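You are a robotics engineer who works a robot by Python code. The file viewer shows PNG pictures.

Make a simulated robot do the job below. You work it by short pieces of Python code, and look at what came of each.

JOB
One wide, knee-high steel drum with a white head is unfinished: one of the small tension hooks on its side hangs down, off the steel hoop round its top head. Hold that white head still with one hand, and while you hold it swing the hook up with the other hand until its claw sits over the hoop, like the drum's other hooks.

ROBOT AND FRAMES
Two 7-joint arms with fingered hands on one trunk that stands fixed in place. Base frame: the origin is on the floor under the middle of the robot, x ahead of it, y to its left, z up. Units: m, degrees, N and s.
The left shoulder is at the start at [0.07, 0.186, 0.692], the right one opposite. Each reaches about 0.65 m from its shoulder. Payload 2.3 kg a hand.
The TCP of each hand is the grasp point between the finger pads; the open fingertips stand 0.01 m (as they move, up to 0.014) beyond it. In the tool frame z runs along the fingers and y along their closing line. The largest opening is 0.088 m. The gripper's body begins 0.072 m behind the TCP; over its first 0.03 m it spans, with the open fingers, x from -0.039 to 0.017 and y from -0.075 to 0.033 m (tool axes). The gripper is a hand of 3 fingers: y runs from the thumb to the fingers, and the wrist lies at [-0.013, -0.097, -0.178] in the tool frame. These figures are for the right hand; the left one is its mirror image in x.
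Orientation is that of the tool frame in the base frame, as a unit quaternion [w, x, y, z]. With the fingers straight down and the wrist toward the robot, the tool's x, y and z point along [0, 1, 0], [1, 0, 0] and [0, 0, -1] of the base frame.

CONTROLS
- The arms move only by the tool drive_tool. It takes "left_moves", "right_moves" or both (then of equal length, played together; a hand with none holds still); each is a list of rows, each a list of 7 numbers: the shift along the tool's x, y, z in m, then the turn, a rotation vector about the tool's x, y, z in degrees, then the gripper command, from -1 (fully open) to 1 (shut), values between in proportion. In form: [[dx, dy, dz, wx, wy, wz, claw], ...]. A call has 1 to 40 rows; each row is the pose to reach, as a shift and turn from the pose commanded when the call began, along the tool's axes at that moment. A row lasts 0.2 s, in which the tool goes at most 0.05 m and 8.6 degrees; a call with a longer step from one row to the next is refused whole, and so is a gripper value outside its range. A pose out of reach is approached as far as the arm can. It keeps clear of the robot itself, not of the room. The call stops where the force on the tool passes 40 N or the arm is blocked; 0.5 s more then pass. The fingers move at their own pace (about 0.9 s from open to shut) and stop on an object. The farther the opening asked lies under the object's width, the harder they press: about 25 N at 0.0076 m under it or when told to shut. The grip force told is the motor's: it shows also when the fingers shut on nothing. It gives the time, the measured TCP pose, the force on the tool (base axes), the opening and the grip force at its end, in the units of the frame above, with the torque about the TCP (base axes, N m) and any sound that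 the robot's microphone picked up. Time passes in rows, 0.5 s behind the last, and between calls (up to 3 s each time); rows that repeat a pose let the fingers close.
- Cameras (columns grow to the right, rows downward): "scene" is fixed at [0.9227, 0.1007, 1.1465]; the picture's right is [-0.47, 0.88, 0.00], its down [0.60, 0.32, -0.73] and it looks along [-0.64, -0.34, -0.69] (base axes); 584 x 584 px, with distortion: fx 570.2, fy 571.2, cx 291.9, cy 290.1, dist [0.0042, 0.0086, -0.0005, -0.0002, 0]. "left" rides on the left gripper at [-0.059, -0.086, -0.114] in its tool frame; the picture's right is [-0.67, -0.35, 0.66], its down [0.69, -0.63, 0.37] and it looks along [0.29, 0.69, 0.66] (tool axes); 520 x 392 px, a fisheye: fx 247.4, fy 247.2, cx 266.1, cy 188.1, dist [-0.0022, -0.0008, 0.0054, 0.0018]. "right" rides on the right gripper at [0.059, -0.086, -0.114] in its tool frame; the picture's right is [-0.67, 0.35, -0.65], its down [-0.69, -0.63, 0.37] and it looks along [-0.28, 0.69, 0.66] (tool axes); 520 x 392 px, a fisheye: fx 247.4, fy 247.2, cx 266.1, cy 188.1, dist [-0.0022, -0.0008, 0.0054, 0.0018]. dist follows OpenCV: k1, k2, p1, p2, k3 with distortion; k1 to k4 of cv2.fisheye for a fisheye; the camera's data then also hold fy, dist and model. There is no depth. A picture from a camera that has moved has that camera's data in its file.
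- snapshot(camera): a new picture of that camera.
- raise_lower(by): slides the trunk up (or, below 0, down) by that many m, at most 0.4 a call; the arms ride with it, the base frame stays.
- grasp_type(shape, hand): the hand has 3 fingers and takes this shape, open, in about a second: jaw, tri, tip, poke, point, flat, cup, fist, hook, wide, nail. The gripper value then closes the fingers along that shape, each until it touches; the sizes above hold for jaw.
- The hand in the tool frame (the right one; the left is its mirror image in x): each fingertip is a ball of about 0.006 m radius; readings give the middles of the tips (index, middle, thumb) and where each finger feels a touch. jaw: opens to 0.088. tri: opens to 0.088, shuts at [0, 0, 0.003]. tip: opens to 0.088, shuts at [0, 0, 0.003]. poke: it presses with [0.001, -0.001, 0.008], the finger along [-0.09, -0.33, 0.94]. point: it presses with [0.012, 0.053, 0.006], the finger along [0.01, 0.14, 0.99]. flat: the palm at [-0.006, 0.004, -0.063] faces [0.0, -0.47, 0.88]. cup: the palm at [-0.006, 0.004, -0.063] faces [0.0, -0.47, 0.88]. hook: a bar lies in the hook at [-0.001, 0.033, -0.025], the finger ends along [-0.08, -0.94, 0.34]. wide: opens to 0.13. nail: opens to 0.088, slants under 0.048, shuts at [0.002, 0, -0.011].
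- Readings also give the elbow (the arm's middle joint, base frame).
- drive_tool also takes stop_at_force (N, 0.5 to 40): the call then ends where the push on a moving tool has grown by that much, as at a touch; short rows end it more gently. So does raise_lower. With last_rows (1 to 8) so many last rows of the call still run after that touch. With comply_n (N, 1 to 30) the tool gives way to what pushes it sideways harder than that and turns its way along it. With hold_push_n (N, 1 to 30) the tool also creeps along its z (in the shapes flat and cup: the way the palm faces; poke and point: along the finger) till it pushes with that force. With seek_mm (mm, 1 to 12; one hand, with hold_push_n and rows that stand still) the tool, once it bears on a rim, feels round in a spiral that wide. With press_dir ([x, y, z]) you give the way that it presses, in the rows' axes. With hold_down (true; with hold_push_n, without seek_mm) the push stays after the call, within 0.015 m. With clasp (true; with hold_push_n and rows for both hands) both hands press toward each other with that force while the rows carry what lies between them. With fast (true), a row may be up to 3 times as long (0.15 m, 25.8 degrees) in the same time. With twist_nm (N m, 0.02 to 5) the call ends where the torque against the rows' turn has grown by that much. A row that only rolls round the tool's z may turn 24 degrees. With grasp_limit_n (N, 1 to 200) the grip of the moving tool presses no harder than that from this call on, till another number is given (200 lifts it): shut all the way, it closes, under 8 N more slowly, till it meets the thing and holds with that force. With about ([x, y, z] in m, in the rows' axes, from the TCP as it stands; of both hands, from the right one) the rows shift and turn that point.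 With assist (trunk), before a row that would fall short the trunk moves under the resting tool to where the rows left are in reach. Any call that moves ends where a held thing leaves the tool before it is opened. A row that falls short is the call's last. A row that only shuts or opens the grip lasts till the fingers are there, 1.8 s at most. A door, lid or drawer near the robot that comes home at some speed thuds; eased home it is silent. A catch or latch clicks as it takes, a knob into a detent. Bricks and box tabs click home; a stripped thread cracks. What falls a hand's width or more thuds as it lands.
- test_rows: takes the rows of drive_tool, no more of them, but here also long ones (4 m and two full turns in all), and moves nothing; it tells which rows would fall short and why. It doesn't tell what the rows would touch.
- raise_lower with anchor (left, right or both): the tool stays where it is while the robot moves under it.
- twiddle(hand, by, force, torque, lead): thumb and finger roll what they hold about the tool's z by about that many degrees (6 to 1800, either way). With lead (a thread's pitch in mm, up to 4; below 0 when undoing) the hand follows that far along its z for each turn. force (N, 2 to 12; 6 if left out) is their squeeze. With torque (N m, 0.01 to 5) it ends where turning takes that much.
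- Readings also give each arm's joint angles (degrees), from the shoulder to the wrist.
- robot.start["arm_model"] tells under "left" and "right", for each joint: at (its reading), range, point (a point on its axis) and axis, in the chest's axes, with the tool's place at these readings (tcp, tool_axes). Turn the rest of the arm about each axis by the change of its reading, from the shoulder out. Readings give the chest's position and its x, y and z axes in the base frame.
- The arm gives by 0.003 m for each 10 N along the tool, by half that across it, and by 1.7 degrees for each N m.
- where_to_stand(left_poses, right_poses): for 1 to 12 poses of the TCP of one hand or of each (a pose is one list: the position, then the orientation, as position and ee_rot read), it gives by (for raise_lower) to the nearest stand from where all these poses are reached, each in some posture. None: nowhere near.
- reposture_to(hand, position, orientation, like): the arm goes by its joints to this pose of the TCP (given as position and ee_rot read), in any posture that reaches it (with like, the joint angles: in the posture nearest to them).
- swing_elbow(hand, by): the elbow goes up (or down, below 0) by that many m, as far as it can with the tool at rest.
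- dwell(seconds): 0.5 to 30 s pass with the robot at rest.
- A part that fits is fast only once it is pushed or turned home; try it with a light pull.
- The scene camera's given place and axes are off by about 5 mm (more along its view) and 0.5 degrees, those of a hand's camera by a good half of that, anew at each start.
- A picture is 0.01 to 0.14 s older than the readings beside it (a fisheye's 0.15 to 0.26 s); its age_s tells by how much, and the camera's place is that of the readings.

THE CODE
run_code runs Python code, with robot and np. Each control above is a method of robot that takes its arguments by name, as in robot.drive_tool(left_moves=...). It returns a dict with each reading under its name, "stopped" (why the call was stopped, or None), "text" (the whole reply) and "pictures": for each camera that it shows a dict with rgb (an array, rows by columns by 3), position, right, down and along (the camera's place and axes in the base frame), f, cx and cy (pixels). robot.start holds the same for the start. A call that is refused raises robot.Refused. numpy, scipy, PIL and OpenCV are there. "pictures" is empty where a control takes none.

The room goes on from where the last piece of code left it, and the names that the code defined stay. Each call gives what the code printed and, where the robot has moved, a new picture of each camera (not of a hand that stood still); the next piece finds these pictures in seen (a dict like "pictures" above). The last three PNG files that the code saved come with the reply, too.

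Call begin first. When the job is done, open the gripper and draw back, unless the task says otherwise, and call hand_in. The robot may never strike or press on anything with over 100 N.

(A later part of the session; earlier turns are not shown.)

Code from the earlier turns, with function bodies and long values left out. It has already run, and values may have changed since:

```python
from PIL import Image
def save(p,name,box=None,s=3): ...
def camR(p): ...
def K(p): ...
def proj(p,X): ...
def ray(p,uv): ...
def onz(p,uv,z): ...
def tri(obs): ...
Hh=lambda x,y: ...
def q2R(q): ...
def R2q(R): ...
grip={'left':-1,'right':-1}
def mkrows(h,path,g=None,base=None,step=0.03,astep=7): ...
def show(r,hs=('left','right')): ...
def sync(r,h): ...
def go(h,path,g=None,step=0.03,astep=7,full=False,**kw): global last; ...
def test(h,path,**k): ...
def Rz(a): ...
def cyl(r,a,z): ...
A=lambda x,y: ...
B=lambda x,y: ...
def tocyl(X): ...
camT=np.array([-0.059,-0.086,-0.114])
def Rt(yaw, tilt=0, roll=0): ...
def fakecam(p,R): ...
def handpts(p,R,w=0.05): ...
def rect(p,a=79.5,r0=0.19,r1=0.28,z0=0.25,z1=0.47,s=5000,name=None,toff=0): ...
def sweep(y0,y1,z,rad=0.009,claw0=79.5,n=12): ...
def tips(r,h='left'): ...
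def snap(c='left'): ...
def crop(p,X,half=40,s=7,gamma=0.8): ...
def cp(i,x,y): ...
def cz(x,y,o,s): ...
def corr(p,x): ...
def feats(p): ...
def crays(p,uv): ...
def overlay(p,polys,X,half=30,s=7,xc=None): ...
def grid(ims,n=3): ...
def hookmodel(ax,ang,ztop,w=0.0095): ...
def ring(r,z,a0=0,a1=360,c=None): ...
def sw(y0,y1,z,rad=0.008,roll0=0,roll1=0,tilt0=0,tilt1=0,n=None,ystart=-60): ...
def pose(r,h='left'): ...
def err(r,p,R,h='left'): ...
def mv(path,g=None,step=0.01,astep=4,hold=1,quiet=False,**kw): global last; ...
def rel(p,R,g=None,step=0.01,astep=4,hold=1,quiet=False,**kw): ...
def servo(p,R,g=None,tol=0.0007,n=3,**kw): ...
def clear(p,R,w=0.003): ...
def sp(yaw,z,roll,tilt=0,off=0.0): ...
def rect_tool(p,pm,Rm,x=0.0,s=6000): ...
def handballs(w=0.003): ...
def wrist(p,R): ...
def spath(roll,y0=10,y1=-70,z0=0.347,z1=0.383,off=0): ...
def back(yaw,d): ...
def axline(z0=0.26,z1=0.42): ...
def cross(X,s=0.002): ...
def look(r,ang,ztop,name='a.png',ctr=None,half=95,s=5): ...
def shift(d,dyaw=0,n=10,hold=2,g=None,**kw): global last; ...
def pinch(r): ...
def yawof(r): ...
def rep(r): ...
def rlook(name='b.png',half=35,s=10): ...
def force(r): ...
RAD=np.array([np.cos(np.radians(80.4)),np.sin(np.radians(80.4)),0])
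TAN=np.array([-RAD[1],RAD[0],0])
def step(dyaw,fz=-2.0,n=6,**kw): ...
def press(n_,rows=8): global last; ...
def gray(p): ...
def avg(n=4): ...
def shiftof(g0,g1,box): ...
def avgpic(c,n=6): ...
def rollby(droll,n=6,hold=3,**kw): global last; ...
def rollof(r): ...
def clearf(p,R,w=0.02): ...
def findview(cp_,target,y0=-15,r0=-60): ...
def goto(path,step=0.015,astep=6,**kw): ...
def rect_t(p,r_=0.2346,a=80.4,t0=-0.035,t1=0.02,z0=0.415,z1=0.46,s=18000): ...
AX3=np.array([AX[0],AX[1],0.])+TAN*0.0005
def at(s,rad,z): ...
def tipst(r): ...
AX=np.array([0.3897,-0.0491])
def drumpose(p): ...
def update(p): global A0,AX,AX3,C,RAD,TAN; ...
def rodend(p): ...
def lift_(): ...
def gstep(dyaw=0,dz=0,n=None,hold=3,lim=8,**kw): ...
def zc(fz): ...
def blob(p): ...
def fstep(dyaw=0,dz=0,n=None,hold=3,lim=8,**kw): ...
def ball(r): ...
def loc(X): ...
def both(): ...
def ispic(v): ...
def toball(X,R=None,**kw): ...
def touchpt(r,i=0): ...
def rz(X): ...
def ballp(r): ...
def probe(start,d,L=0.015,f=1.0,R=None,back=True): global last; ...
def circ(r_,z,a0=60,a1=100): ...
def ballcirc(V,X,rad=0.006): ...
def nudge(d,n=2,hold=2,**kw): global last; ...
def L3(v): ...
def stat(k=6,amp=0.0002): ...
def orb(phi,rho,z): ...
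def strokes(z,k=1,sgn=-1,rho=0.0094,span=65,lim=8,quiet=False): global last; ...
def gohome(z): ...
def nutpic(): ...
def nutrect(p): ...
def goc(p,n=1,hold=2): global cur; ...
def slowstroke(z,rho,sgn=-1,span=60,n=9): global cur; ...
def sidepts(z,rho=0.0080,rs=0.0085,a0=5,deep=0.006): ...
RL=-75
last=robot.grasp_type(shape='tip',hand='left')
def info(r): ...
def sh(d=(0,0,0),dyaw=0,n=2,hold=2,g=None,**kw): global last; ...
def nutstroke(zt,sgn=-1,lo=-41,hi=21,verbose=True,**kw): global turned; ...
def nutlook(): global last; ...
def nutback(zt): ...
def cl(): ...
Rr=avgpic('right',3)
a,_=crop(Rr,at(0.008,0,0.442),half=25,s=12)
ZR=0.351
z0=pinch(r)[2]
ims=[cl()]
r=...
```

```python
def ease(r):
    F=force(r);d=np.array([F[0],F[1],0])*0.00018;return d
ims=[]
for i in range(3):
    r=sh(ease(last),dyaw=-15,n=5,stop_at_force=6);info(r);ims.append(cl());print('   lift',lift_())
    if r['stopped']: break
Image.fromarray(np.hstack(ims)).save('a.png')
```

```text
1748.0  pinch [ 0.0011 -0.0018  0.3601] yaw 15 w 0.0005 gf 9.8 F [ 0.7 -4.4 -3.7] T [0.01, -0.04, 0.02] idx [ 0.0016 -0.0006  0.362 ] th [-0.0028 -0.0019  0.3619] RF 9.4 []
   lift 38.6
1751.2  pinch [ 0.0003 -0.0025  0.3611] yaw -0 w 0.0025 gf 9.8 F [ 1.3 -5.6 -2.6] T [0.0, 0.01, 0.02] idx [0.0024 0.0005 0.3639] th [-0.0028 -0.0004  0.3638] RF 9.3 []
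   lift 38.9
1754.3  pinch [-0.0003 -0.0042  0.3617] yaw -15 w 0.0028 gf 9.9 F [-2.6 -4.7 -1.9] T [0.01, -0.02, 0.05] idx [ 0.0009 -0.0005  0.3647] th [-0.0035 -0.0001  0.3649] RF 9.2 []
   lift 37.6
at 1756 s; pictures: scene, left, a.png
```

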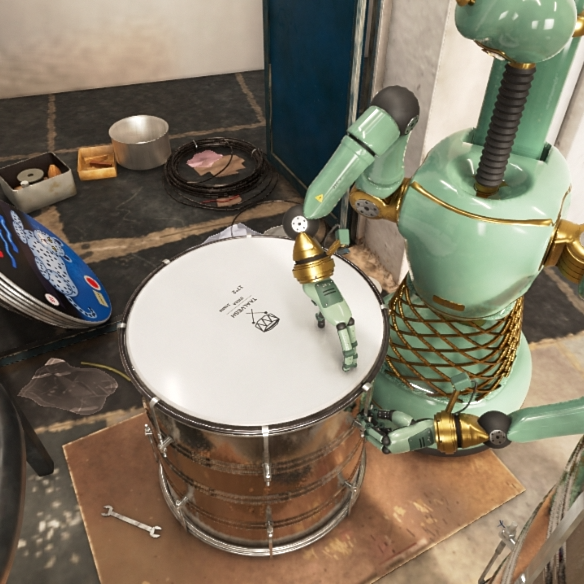

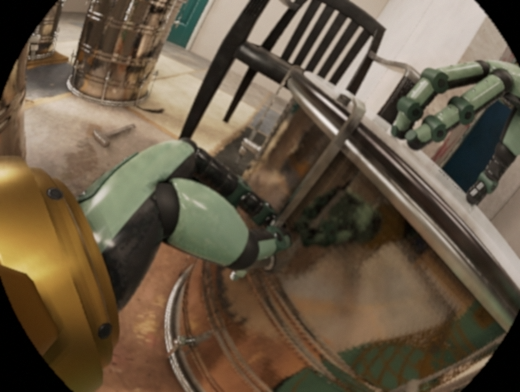

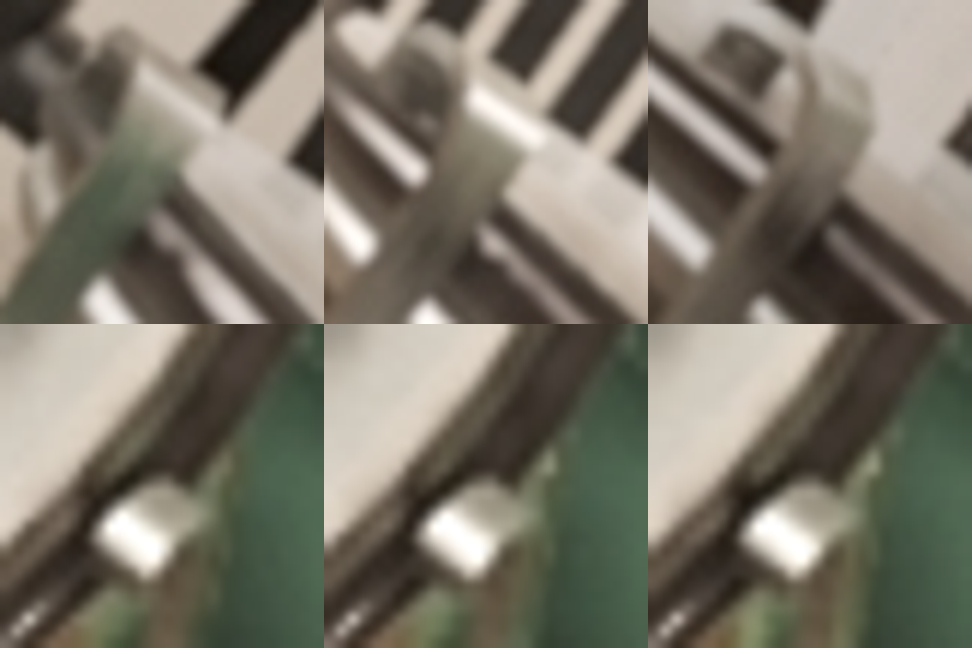

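```python
Vl=avgpic('left',3);a,_=crop(Vl,at(0.008,0,0.445),half=30,s=10);Image.fromarray(a).save('b.png')
info(sh([0,0,-0.007],n=8,hold=1,stop_at_force=5));info(sh(n=1,hold=2,g=0.58));print('lift',lift_())
ZS=0.385
sh(at(0,0.001,pinch(last)[2])-pinch(last),dyaw=-13-yawof(last),n=3,stop_at_force=3)
sh(at(0,0.001,ZS)-pinch(last),n=8,stop_at_force=3)
for _ in range(2):
    e=at(0,0.0008,ZS)-pinch(last);sh(0.6*e,n=1)
info(last)
for yaw in(-13,-41,-50,-55):
    p,R=sp(yaw,ZS+0.009,RL);print(yaw,clear(p,R,0.003))
r=sh(n=1,hold=4,g=1,grasp_limit_n=12);info(r);z0=pinch(r)[2]
Image.fromarray(cl()).save('a.png')
```

```text
1761.2  pinch [-0.0007 -0.0045  0.3542] yaw -15 w 0.0018 gf 9.7 F [-0.9 -4.5 -1. ] T [0.0, 0.02, 0.02] idx [ 0.0005 -0.0012  0.3562] th [-0.0033  0.0005  0.3558] RF 9.2 []
1764.2  pinch [-0.0011 -0.0061  0.3552] yaw -15 w 0.0198 gf 0.0 F [-0.1 -0.5 -0. ] T [0.0, 0.03, -0.01] idx None th None RF 10.0 []
lift -6.4
1770.5  pinch [0.0007 0.0023 0.3845] yaw -13 w 0.0199 gf 0.1 F [-0.3 -0.1 -0.3] T [0.01, -0.02, 0.0] idx None th None RF 8.8 []
-13 [ 12.  19.  27.  42.  43.  14.  24.  42.  60.  98. 100.]
-41 [  9.  10.  16.  29.  30.  17.  27.  44.  47. 103. 116.]
-50 [  8.   7.  13.  23.  24.  18.  27.  43.  39. 100. 117.]
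-55 [  7.   6.  12.  19.  20.  19.  27.  41.  35.  97. 117.]
1772.5  pinch [0.0002 0.0019 0.3844] yaw -13 w 0.0 gf 12.0 F [-1.1  0.2  0.2] T [0.0, 0.0, 0.03] idx [0.0021 0.0013 0.385 ] th [-0.0016  0.0017  0.3846] RF 9.6 []
at 1773 s; pictures: scene, left, b.png, a.png
```

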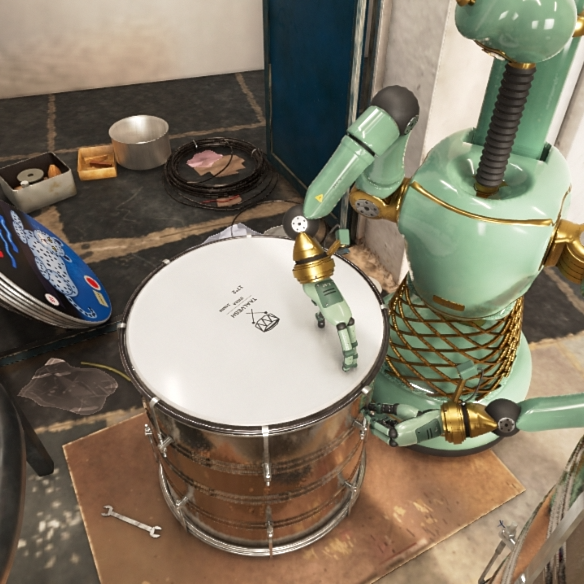

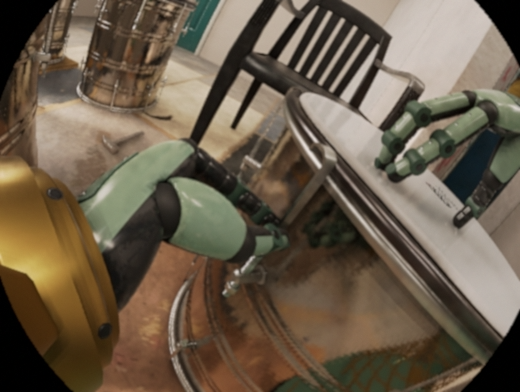

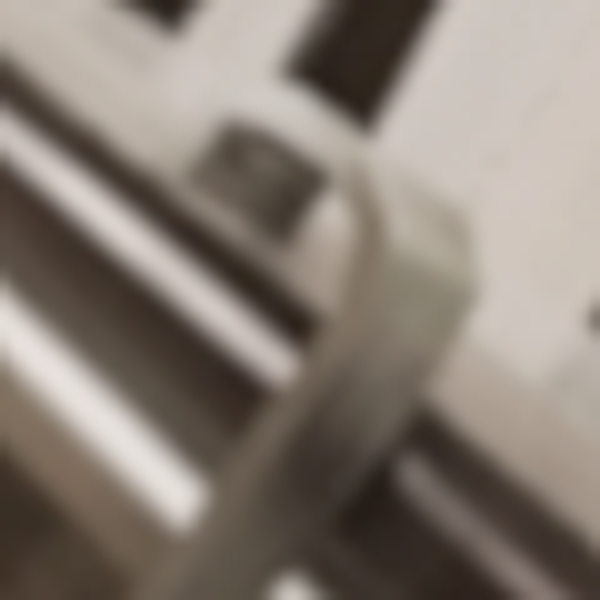

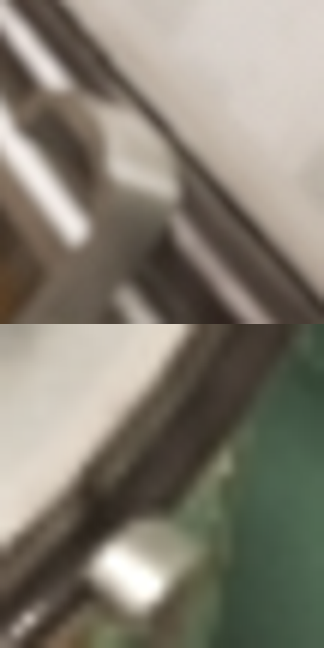

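```python
r=sh([0,0,0.006]-RAD*0.0003,n=8,hold=2,stop_at_force=5);info(r)
for i in range(8):
    r=sh([0,0,0.0007],n=1,hold=2,stop_at_force=6);info(r)
    if force(r)[2]<-1.5: break
ims=[cl()];print('rise',pinch(r)[2]-z0,'lift',lift_())
for i in range(3):
    r=sh(ease(last)*0.5,dyaw=-13,n=5,stop_at_force=6);info(r);ims.append(cl());print('   lift',lift_())
    if r['stopped'] or np.linalg.norm(force(r)[:2])>7: break
Image.fromarray(np.hstack(ims)).save('a.png')
```

```text
1777.6  pinch [0.0005 0.0003 0.3919] yaw -13 w 0.0 gf 12.2 F [-3.2 -0.9 -0.5] T [0.02, -0.02, -0.04] idx [ 0.0015 -0.0011  0.3922] th [-0.0006 -0.0007  0.3914] RF 11.0 []
1778.7  pinch [0.0006 0.0003 0.3918] yaw -13 w 0.0 gf 12.2 F [-2.8 -0.8 -0.4] T [-0.02, 0.02, 0.01] idx [ 0.001  -0.0007  0.3923] th [-0.0004  0.0002  0.3914] RF 10.2 []
1780.0  pinch [0.0006 0.0003 0.3924] yaw -13 w 0.0 gf 12.0 F [-2.7 -1.  -0.9] T [0.0, 0.0, -0.03] idx [ 0.001  -0.0008  0.393 ] th [0.0002 0.0004 0.3929] RF 10.4 []
1781.2  pinch [0.     0.0011 0.3936] yaw -13 w 0.0 gf 12.4 F [-1.  -1.9 -2.4] T [0.01, -0.01, -0.02] idx [0.0009 0.0003 0.395 ] th [-0.0013  0.0006  0.3938] RF 10.1 []
rise 0.009199999999999986 lift 37.2
1784.7  pinch [-0.0005  0.0013  0.3921] yaw -26 w 0.0 gf 12.0 F [-1.6 -2.  -2.1] T [0.02, -0.01, -0.01] idx [ 0.0005 -0.0006  0.3933] th [-0.0017  0.0016  0.392 ] RF 9.0 []
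   lift 37.5
1788.0  pinch [-0.0009  0.0011  0.3917] yaw -39 w 0.0 gf 11.9 F [ 0.2  0.9 -0.5] T [0.01, -0.02, 0.0] idx [ 0.001  -0.0005  0.3925] th [-0.0015  0.0009  0.3931] RF 9.7 []
   lift 37.3
1791.5  pinch [0.0015 0.0012 0.3927] yaw -51 w 0.0 gf 11.9 F [-1.9  0.8 -1.4] T [0.02, -0.02, -0.02] idx [ 0.0012 -0.0003  0.3937] th [0.0004 0.0013 0.3936] RF 10.3 []
   lift -14.2
at 1793 s; pictures: scene, left, a.png
```

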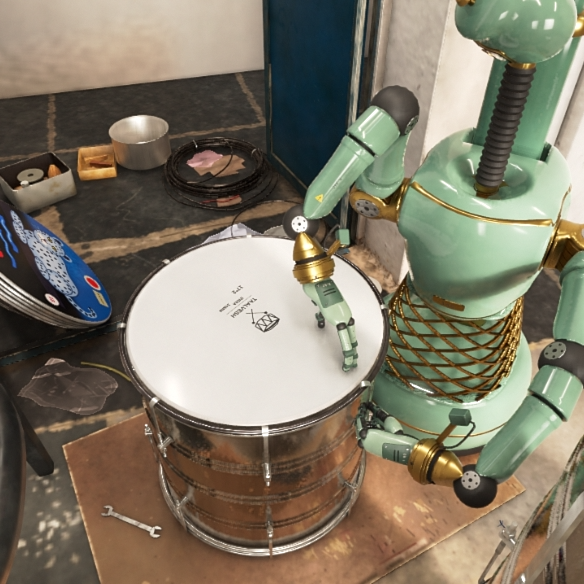

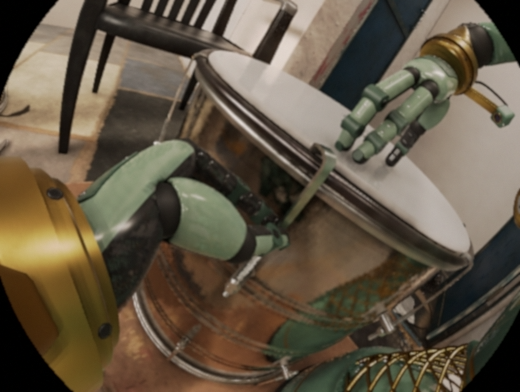

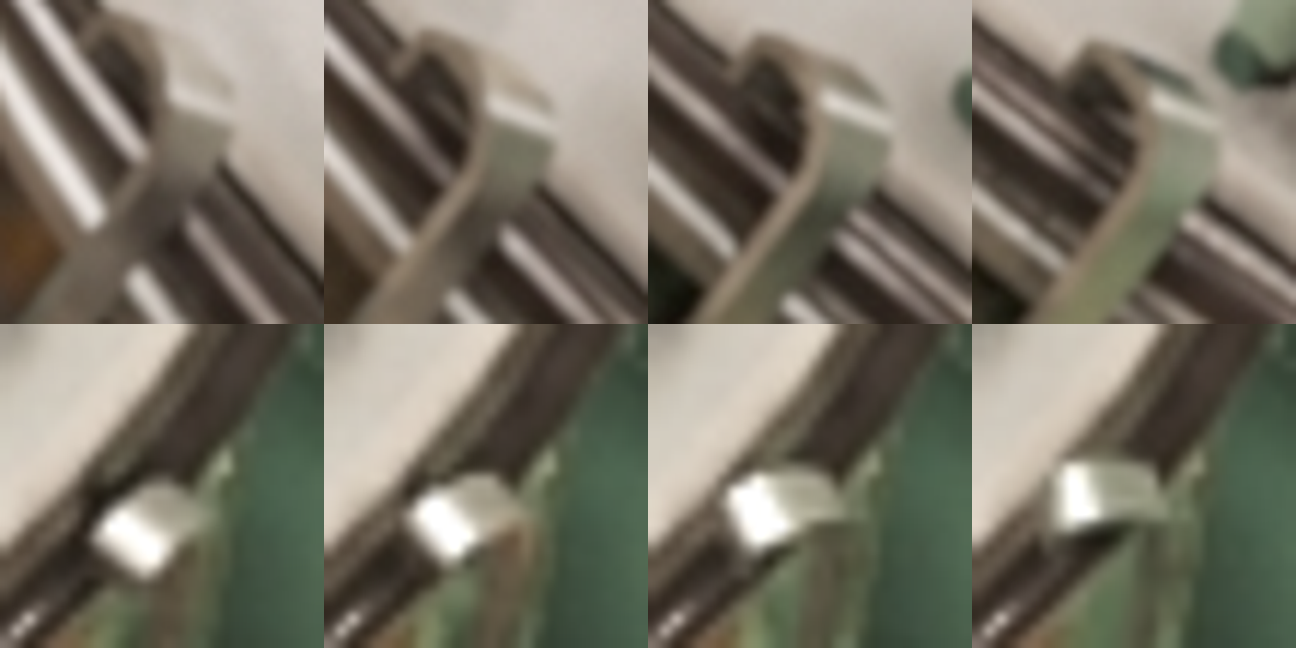

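```python
for i in range(6):
    r=sh([0,0,-0.0005],n=1,hold=2,stop_at_force=5)
    if force(r)[2]>0.3: break
info(r);info(sh(n=1,hold=2,g=0.62));ims=[cl()]
sh(dyaw=-9-yawof(last),n=8,hold=1,g=0.55,stop_at_force=3);info(last);ims.append(cl());print('lift',lift_())
for yaw in(30,35,39):
    p,R=sp(yaw,0.398,RL);print(yaw,clear(p,R,0.019),clear(p,R,0.008),np.round(p+R@camT,3))
test('left',[sp(39,0.398,RL)],base=pose(last))
Image.fromarray(np.hstack(ims)).save('a.png')
```

```text
1801.0  pinch [0.001  0.002  0.3901] yaw -51 w 0.0 gf 12.0 F [-3.   0.2  0.6] T [-0.02, -0.03, 0.03] idx [0.0011 0.0002 0.3903] th [-0.0001  0.002   0.3908] RF 9.7 []
1802.8  pinch [0.0003 0.0006 0.3891] yaw -51 w 0.0179 gf 0.1 F [-0.5 -0.   0.3] T [-0.02, -0.03, -0.01] idx None th None RF 9.8 []
1806.2  pinch [0.0024 0.002  0.3896] yaw -9 w 0.0213 gf 0.0 F [1.  0.2 0.2] T [0.0, -0.01, 0.01] idx None th None RF 9.5 []
lift 36.0
30 [23. 27. 38. 47. 36.  3.  9. 19. 52. 51. 47.] [19. 24. 36. 47. 36.  6. 12. 21. 52. 51. 47.] [ 0.266 -0.006  0.485]
35 [24. 28. 39. 47. 34.  2.  7. 16. 47. 43. 40.] [20. 25. 36. 47. 34.  6. 10. 17. 47. 43. 40.] [ 0.263 -0.017  0.485]
39 [24. 28. 39. 46. 32.  1.  5. 13. 41. 36. 35.] [20. 25. 36. 46. 32.  5.  9. 14. 41. 36. 35.] [ 0.261 -0.026  0.485]
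every row is in reach
left fingertips at the last pose, as now bent (base frame): [[0.4, -0.037, 0.399], [0.359, -0.015, 0.403], [0.375, -0.058, 0.399]]
at 1808 s; pictures: scene, left, a.png
```

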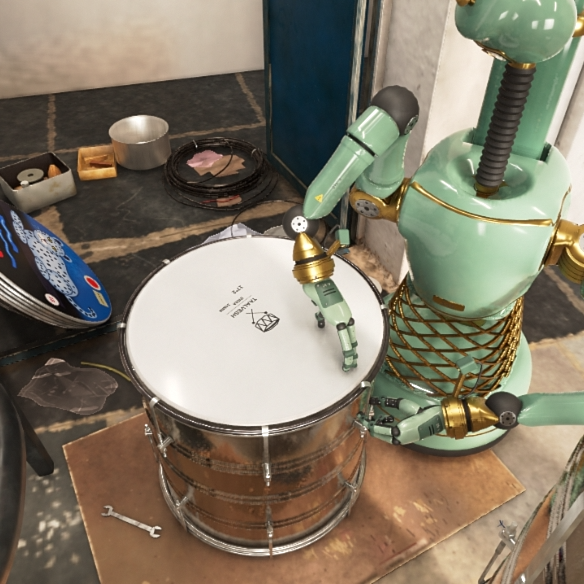

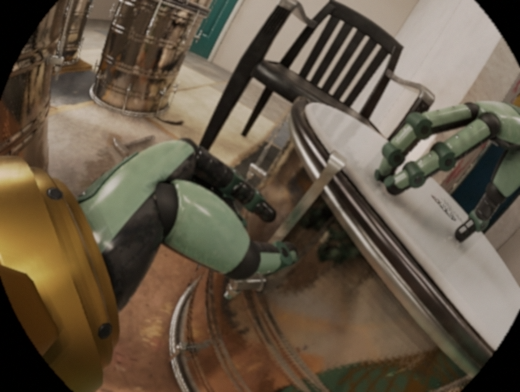

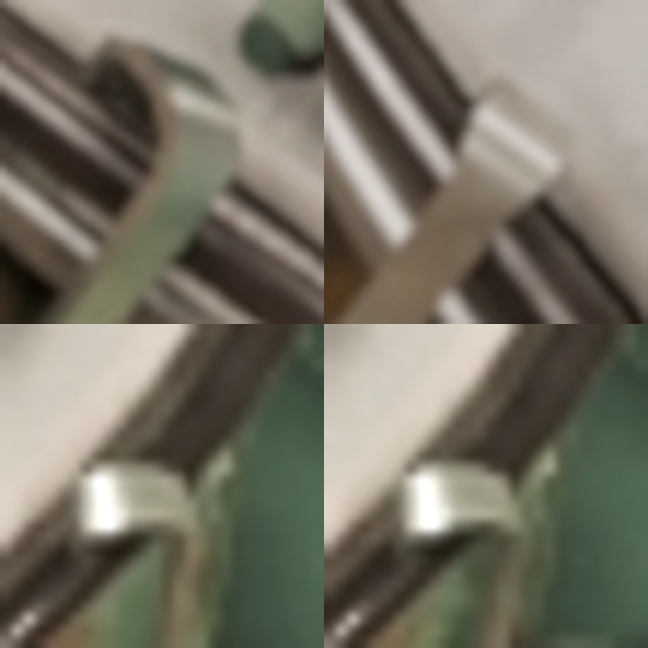

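```python
ZE=0.396
tgt=np.array([AX[0],AX[1],ZE])+back(37,0.0008)+RAD*0.0004
sh(0.7*(tgt-pinch(last)),dyaw=20-yawof(last),n=6,hold=1,g=0.6,stop_at_force=3);info(last)
sh(0.6*(tgt-pinch(last)),dyaw=37-yawof(last),n=6,hold=1,stop_at_force=3);info(last)
for _ in range(3):
    e=tgt-pinch(last);sh(0.5*e,n=1);info(last)
ims=[cl()]
r=sh(n=1,hold=5,g=1,grasp_limit_n=6);info(r);ims.append(cl())
a=crop(snap(),at(0,0,ZE),half=27,s=12)[0]
Image.fromarray(np.hstack(ims+[a])).save('a.png')
```

```text
1811.7  pinch [-0.0001  0.0015  0.396 ] yaw 20 w 0.0167 gf 0.0 F [-0.9  0.4  0.1] T [0.02, 0.0, 0.01] idx None th None RF 10.3 []
1813.7  pinch [-0.0003  0.0014  0.3948] yaw 37 w 0.0167 gf 0.0 F [ 0.4 -0.2  0. ] T [-0.01, -0.03, -0.03] idx None th None RF 10.4 []
1814.6  pinch [-0.0012  0.0016  0.3957] yaw 37 w 0.0167 gf 0.1 F [-0.2 -0.2  0.7] T [-0.01, 0.02, -0.04] idx None th None RF 9.4 []
1815.7  pinch [-0.0013  0.0017  0.3956] yaw 37 w 0.0167 gf 0.0 F [-0.1  0.2  0.2] T [0.01, -0.01, -0.03] idx None th None RF 9.2 []
1816.8  pinch [-0.0013 -0.0004  0.3952] yaw 37 w 0.0167 gf 0.0 F [ 0.3  0.1 -0.1] T [0.0, -0.01, 0.02] idx None th None RF 10.4 []
1820.0  pinch [-0.0006 -0.0008  0.3953] yaw 37 w 0.0011 gf 5.9 F [ 1.1 -0.9  0.2] T [0.01, 0.0, -0.02] idx [0.0014 0.0029 0.396 ] th [-0.003  -0.0002  0.3953] RF 10.6 []
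at 1821 s; pictures: scene, left, a.png
```

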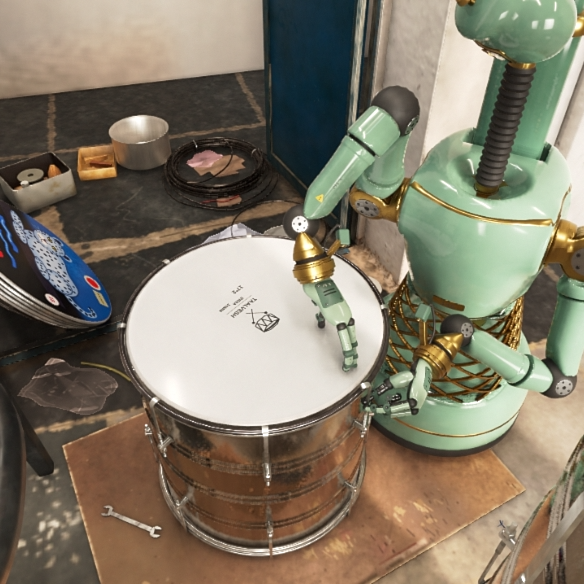

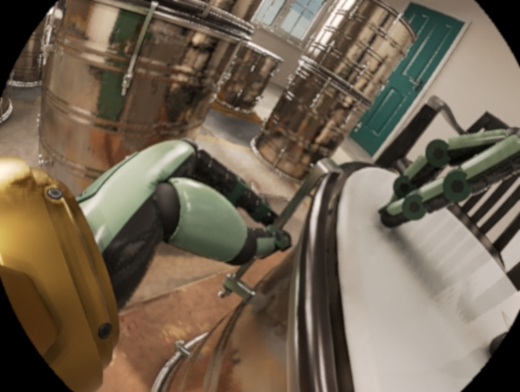

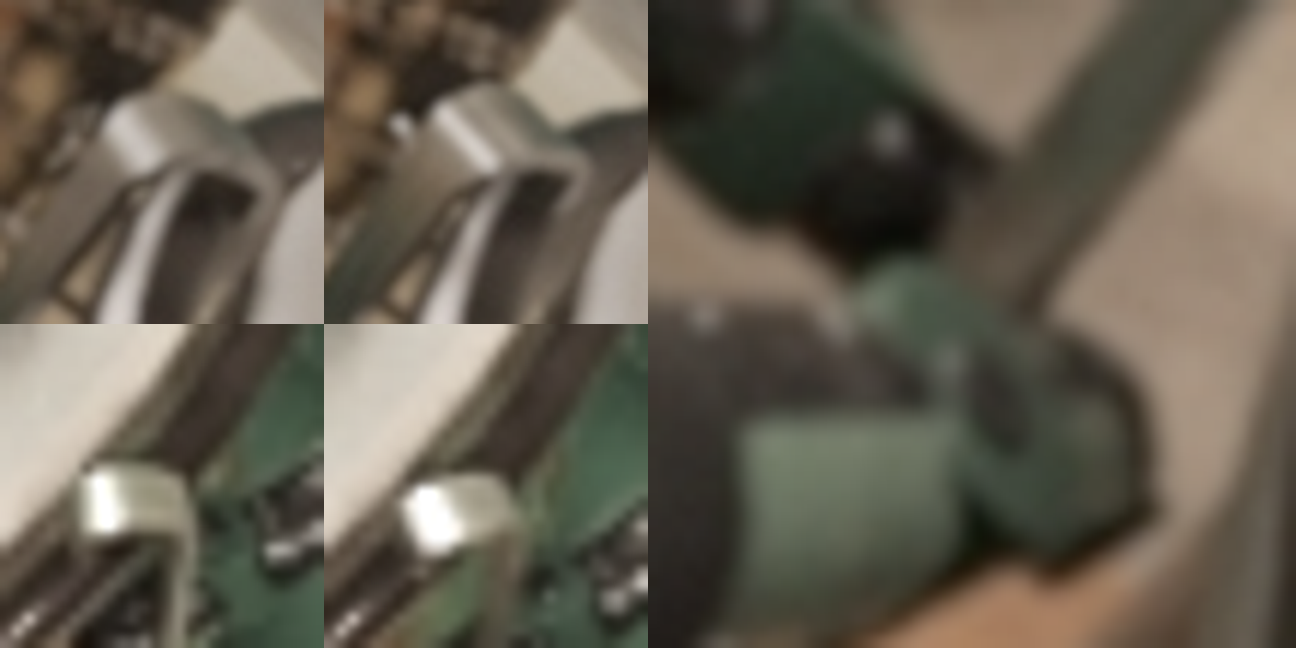

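```python
r=sh([0,0,0.0012],n=2,hold=2,stop_at_force=4);info(r);ims=[cl()]
for i in range(3):
    r=sh(dyaw=-8,n=4,stop_at_force=5);info(r);ims.append(cl());print('   lift',lift_())
    if r['stopped']: break
Image.fromarray(np.hstack(ims)).save('a.png')
```

```text
1824.3  pinch [ 0.0005 -0.0018  0.3961] yaw 37 w 0.0019 gf 5.8 F [ 3.4 -4.7  0.1] T [0.06, -0.01, 0.01] idx [0.0016 0.0029 0.3973] th [-0.0021 -0.0015  0.398 ] RF 9.5 []
1827.0  pinch [-0.001   0.0001  0.3974] yaw 29 w 0.0024 gf 5.8 F [ 1.6 -2.8 -0.4] T [-0.01, 0.01, -0.02] idx [0.0004 0.0017 0.3981] th [-0.0019 -0.0017  0.3977] RF 10.5 []
   lift 37.8
1830.1  pinch [-0.0005  0.0006  0.3984] yaw 21 w 0.0008 gf 6.2 F [-1.2 -1.4  0. ] T [-0.01, -0.02, -0.02] idx [0.001  0.0004 0.3984] th [-0.002   0.0004  0.3994] RF 10.5 []
   lift 37.6
1833.2  pinch [-0.001   0.0003  0.3988] yaw 13 w 0.0008 gf 6.1 F [ 0.4 -0.5  0. ] T [0.02, -0.01, 0.02] idx [0.0013 0.0009 0.3997] th [-0.0014  0.0009  0.4   ] RF 10.5 []
   lift 37.4
at 1835 s; pictures: scene, left, a.png
```

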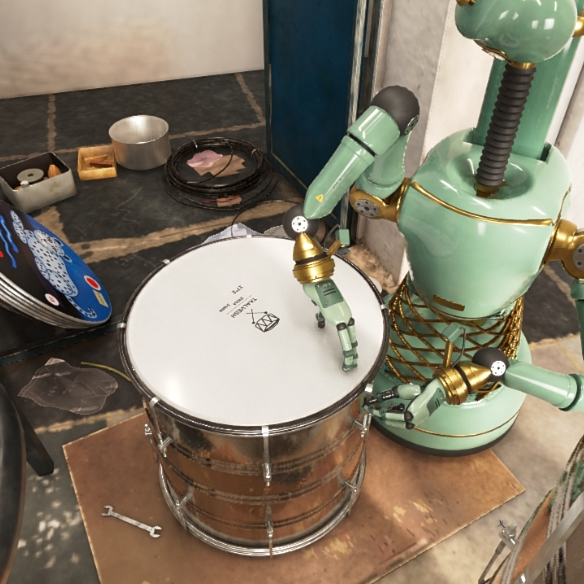

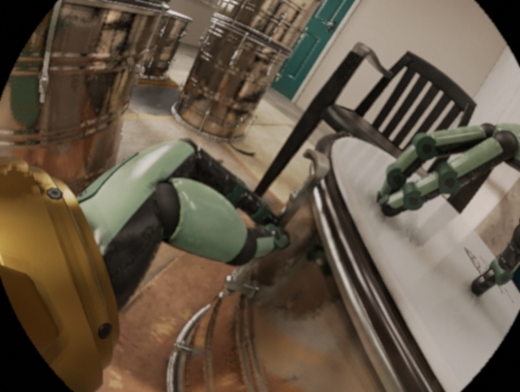

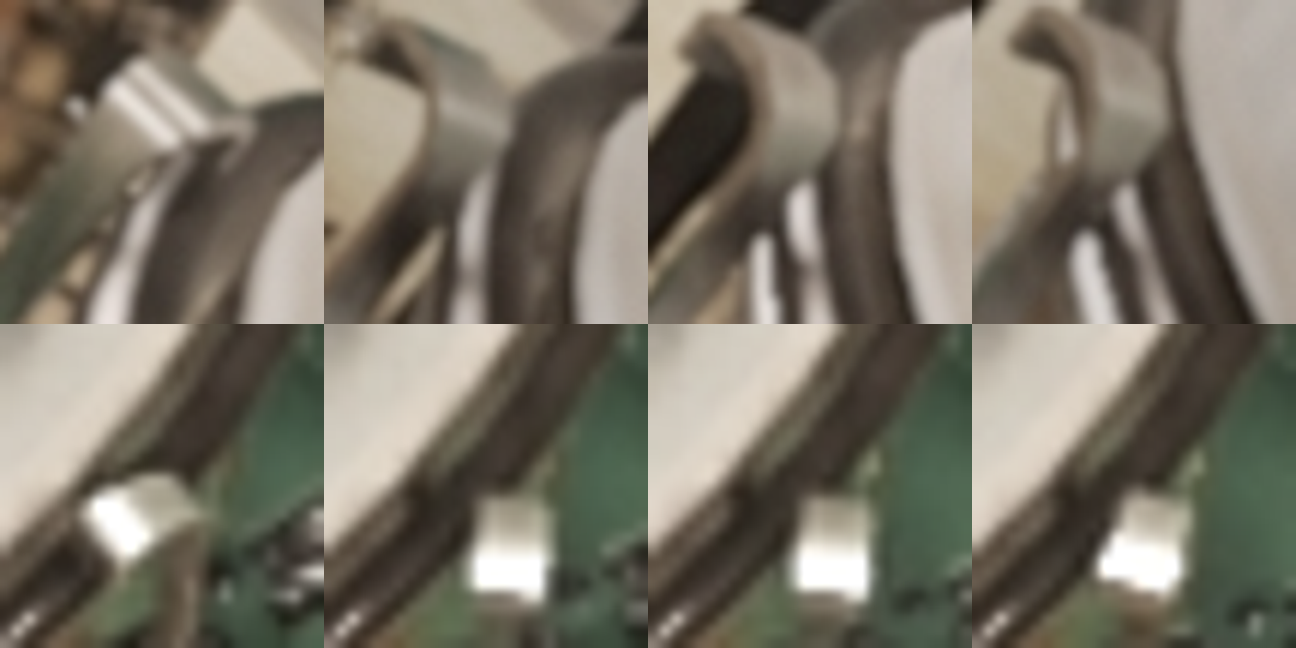

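```python
r=sh(n=1,hold=2,g=1,grasp_limit_n=12);info(r)
for i in range(5):
    if force(last)[2]<-1.2: break
    r=sh([0,0,0.0005],n=1,hold=2,stop_at_force=6);info(r)
ims=[]
for yw in(-5,-20,-35,-47,-56):
    F=force(last);dz=0.0004 if F[2]>-0.8 else (-0.0003 if F[2]<-3 else 0)
    r=sh(ease(last)*0.5+np.array([0,0,dz]),dyaw=yw-yawof(last),n=5,stop_at_force=6);info(r);ims.append(cl())
    if r['stopped'] or np.linalg.norm(force(r)[:2])>7: break
Image.fromarray(np.hstack(ims[-4:])).save('a.png')
```

```text
1837.6  pinch [-0.0006 -0.0007  0.3982] yaw 13 w 0.0002 gf 11.8 F [-0.1 -0.9 -0.7] T [-0.02, 0.03, 0.01] idx [ 0.0022 -0.0014  0.4015] th [-0.0004 -0.0013  0.3978] RF 9.7 []
1838.6  pinch [-0.0006 -0.0006  0.3982] yaw 13 w 0.0002 gf 11.9 F [-1.2 -0.6  0.1] T [0.01, 0.03, 0.02] idx [ 0.002  -0.0012  0.4018] th [-0.0005 -0.0022  0.3986] RF 10.2 []
1839.6  pinch [-0.0006 -0.0005  0.3981] yaw 13 w 0.0002 gf 12.5 F [-1.1  0.2 -0.1] T [0.0, 0.03, 0.0] idx [ 0.0016 -0.0009  0.4014] th [-0.0003 -0.0009  0.3989] RF 10.1 []
1840.8  pinch [-0.0009 -0.0008  0.3984] yaw 13 w 0.0003 gf 12.3 F [-0.5  0.5 -1.8] T [0.02, -0.01, 0.01] idx [ 0.0013 -0.0015  0.4021] th [-0.0007 -0.0016  0.4021] RF 9.6 []
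1842.8  pinch [-0.     -0.0003  0.3994] yaw -5 w 0.0003 gf 11.9 F [-1.3  1.3 -3.7] T [0.0, -0.02, 0.0] idx [ 0.0011 -0.002   0.4036] th [-0.0005 -0.0008  0.4034] RF 10.4 []
1845.8  pinch [-0.0008 -0.      0.3983] yaw -20 w 0.0003 gf 12.1 F [-0.3  2.1 -0.6] T [-0.01, -0.01, 0.03] idx [ 0.0005 -0.0029  0.4019] th [-0.0014 -0.0002  0.4027] RF 10.9 []
1848.4  pinch [-0.0017  0.0003  0.3987] yaw -35 w 0.0 gf 11.6 F [ 1.  -0.4 -0.6] T [0.0, 0.02, 0.01] idx [-0.002  -0.0022  0.402 ] th [-0.0026  0.0008  0.4031] RF 9.9 []
1851.7  pinch [-0.0006 -0.0004  0.3992] yaw -47 w 0.0 gf 12.1 F [-0.7 -1.7 -0.6] T [-0.01, 0.03, 0.0] idx [ 0.0001 -0.0012  0.4007] th [-0.0011 -0.      0.4011] RF 10.1 []
1854.5  pinch [-0.0014  0.0006  0.4003] yaw -55 w 0.0009 gf 12.1 F [ 2.1 -0.6 -0.4] T [-0.01, 0.02, -0.02] idx [-0.0011 -0.002   0.4003] th [-0.0019  0.0019  0.4016] RF 9.7 []
at 1856 s; pictures: scene, left, a.png
```

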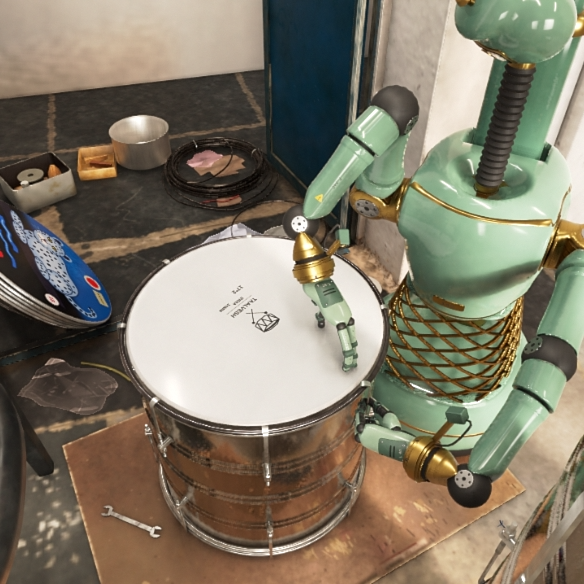

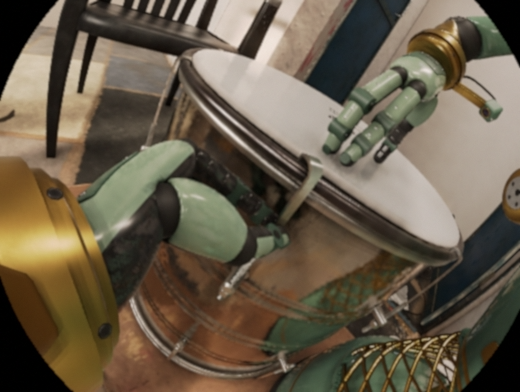

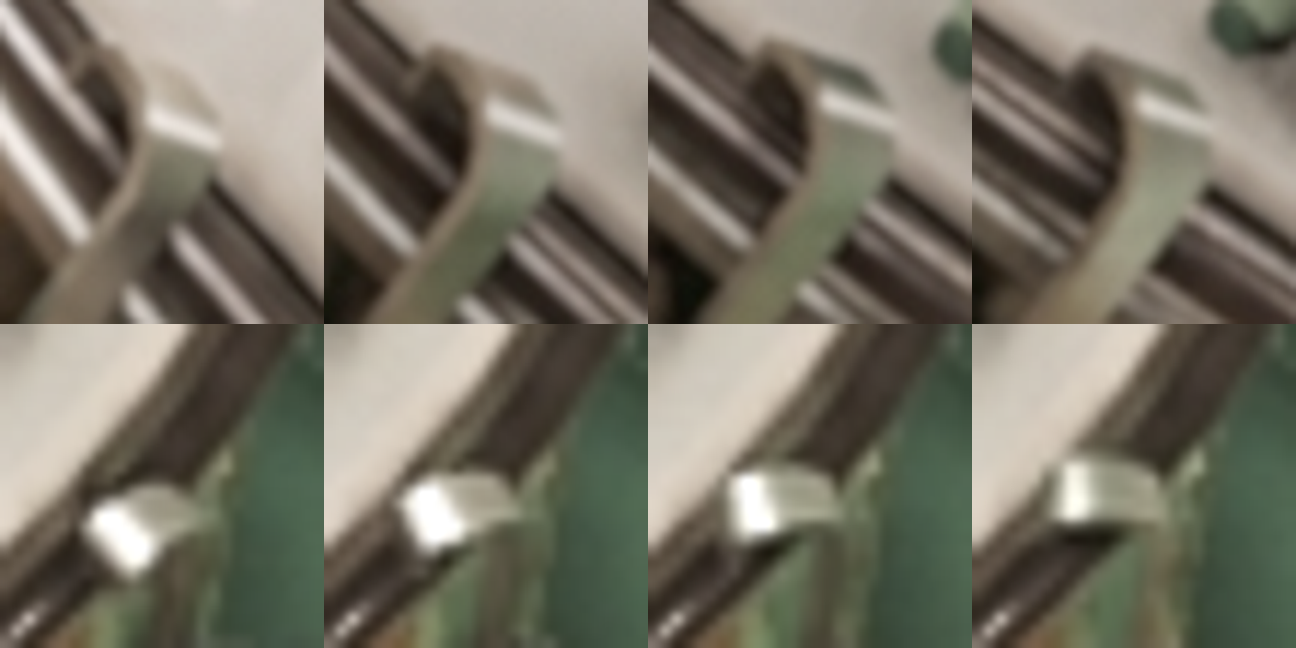

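```python
info(sh([0,0,-0.0015],n=3,hold=2,stop_at_force=3));info(sh(n=1,hold=2,g=0.62))
sh(RAD*0.001,dyaw=-9-yawof(last),n=8,hold=1,g=0.55,stop_at_force=3);info(last)
sh(RAD*0.06,n=8,stop_at_force=4);print('lift',lift_())
last=robot.grasp_type(shape='poke',hand='left');grip['left']=-1
print(last['left_fingertips'])
Rp=Rt(10,0,-72)
def dvec(a): return np.array([np.cos(np.radians(a)),np.sin(np.radians(a)),0])
def sweep(th,lat=0.011,z=0.4508,al=0.012): return AX3+al*dvec(th)+lat*dvec(th+90)+np.array([0,0,z])
toball(at(0.018,0.055,0.453));info(last)
print(last['left_fingertips'],loc(ball(last)),loc(ballp(last)))
```

```text
1859.1  pinch [-0.001   0.0008  0.3998] yaw -55 w 0.0005 gf 12.4 F [ 0.8 -0.9  0.6] T [-0.01, 0.02, -0.02] idx [-0.0005 -0.0004  0.4007] th [-0.001   0.0014  0.4006] RF 8.9 []
1861.7  pinch [-0.0012  0.0021  0.3992] yaw -55 w 0.0168 gf 0.1 F [0.  0.1 0.1] T [-0.04, 0.0, 0.0] idx None th None RF 10.0 []
1865.0  pinch [-0.0013  0.0007  0.3977] yaw -10 w 0.0195 gf 0.0 F [0.1 0.  0.2] T [0.0, 0.04, -0.01] idx None th None RF 9.4 []
lift 35.8
[[-0.002, 0.0034, 0.0044], [0.0076, -0.0027, -0.0352], [-0.0091, 0.0018, -0.032]]
1874.1  pinch [0.0165 0.0556 0.4507] yaw 9 w 0.0 gf 0.1 F [1.1 1.  0. ] T [0.02, 0.0, 0.02] idx None th None RF 9.0 []
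[[-0.0019, -0.0012, 0.0021], [0.0073, -0.0033, -0.0409], [-0.0049, -0.0029, -0.0335]] [0.0155 0.055  0.4527] [0.0184 0.0545 0.4525]
at 1874 s; pictures: scene, left
```

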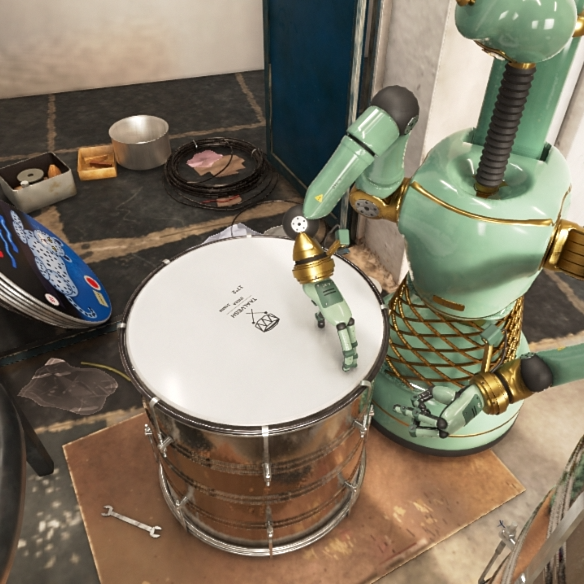

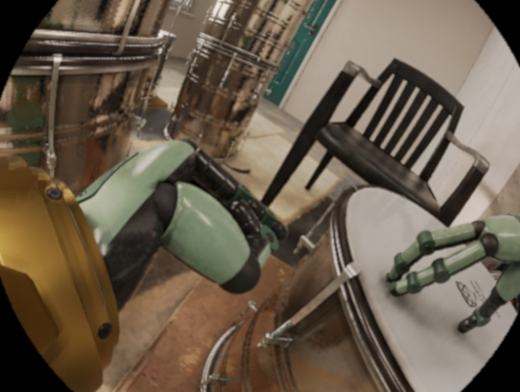

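```python
toball(sweep(-55,lat=0.020,z=0.4515));toball(sweep(-55,lat=0.017,z=0.4508))
print(loc(ballp(last)),loc(ball(last)),last['left_fingertips'][0])
ims=[cl()];cur=sweep(-55,lat=0.017,z=0.4508)
def pinfo(tag,r):
    t=touchpt(r);print(tag,(r['stopped'] or '')[:20],'ballp',loc(ballp(r)),'ball',loc(ball(r)),'touch',None if t is None else loc(t),'F',np.round(L3(force(r)),1),'lift',lift_(),'RF',r['right_force'][2],[l for l in r['text'].split('\n') if 'sound' in l or 'heard' in l])
for th,zz in((-55,0.4508),(-65,0.4506),(-75,0.4503)):
    p=sweep(th,lat=0.0105,z=zz);r=nudge(p-cur,n=6,hold=2,stop_at_force=3.5);cur=p
    pinfo(th,r);ims.append(cl())
    if r['stopped']: break
Image.fromarray(np.hstack(ims)).save('a.png')
```

```text
[0.0191 0.0034 0.4518] [0.0161 0.0038 0.452 ] [-0.0019, -0.0012, 0.0021]
-55  ballp [0.0165 0.0007 0.4487] ball [0.0135 0.0012 0.4489] touch None F [-0.1 -0.3  0.3] lift 36.0 RF 10.0 []
-65  ballp [ 0.0146 -0.0041  0.4493] ball [ 0.0117 -0.0037  0.4495] touch None F [ 0.2 -0.1  0.1] lift 36.0 RF 9.3 []
-75  ballp [ 0.0149 -0.0075  0.45  ] ball [ 0.0119 -0.0071  0.4502] touch None F [-0.2  0.1 -0.2] lift 33.4 RF 9.9 []
at 1891 s; pictures: scene, left, a.png
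```

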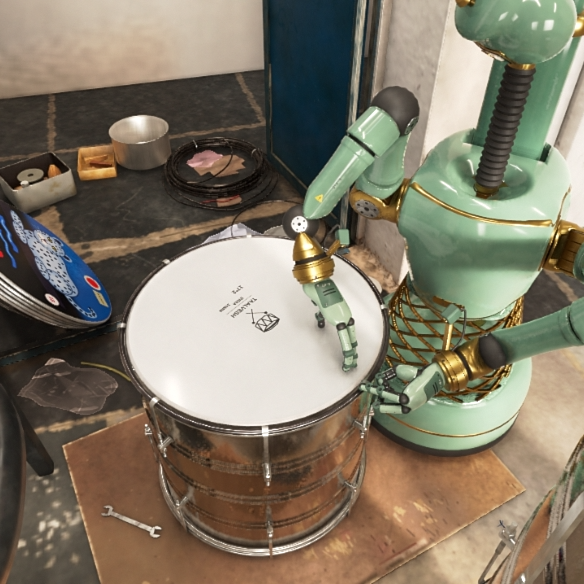

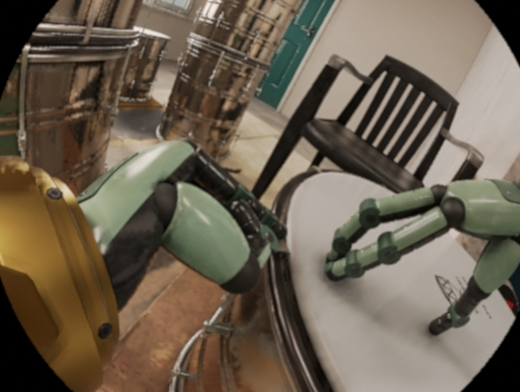

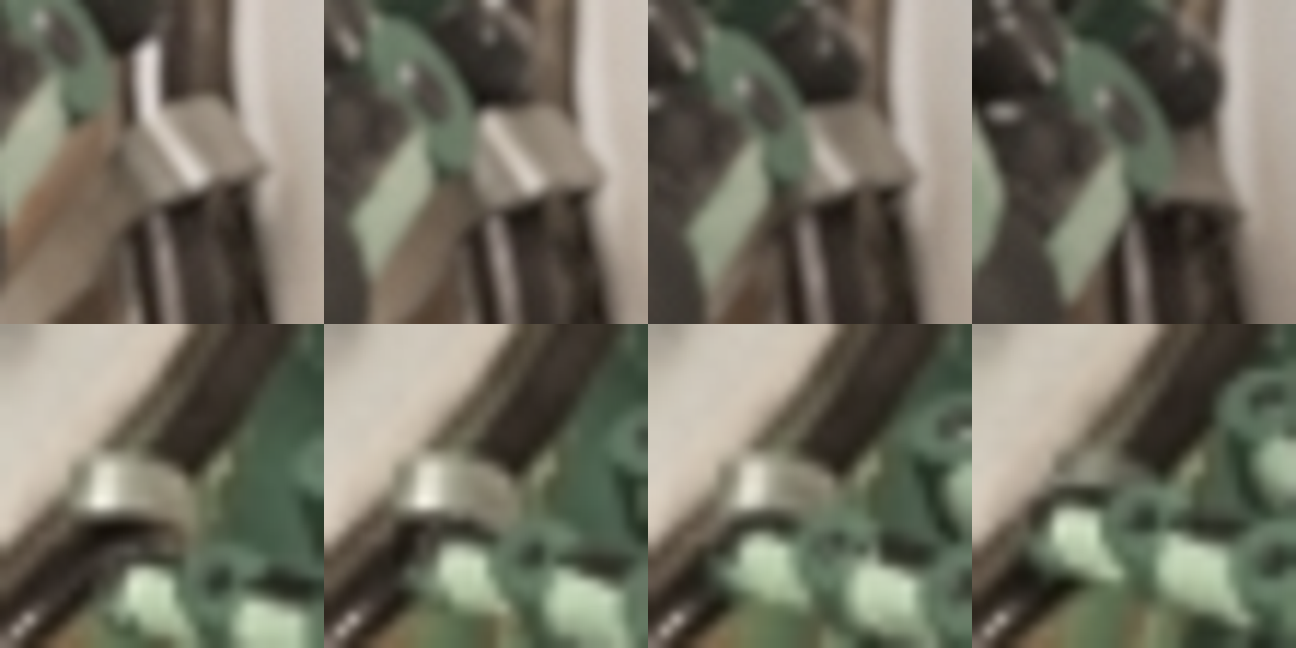

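```python
ims=[]
for th,zz in((-83,0.4500),(-91,0.4497),(-99,0.4496)):
    p=sweep(th,lat=0.0103,z=zz);r=nudge(p-cur,n=5,hold=2,stop_at_force=3.5);cur=p
    pinfo(th,r);ims.append(cl())
    if r['stopped']: break
r=nudge(-TAN*0.004+np.array([0,0,0.004]),n=3,hold=0);r=nudge(-TAN*0.004+RAD*0.025+np.array([0,0,0.006]),n=4)
ims.append(cl());print('lift',lift_())
Image.fromarray(np.hstack(ims)).save('a.png')
V=avgpic('left',3)
Image.fromarray(np.hstack([overlay(V,[hookmodel(AX,ang,0.4465)],at(0.0,-0.006,0.44),half=30,s=10) for ang in(-85,-99)])).save('b.png')
Rr=avgpic('right',3);Image.fromarray(np.hstack([crop(Rr,cyl(0.226,a,0.443),half=25,s=12)[0] for a in(A0+45,A0)])).save('c.png')
```

```text
-83  ballp [ 0.014  -0.0079  0.4487] ball [ 0.0111 -0.0074  0.4489] touch None F [ 0.4 -0.1  0.1] lift 31.1 RF 8.6 []
-91  ballp [ 0.0129 -0.0098  0.4501] ball [ 0.01   -0.0093  0.4503] touch None F [ 0.5  0.4 -0.1] lift 31.0 RF 10.1 []
-99  ballp [ 0.0115 -0.0101  0.4502] ball [ 0.0086 -0.0096  0.4504] touch None F [-0.1 -0.2 -0.1] lift 31.0 RF 9.6 []
lift 30.9
at 1909 s; pictures: scene, left, a.png, b.png, c.png
```

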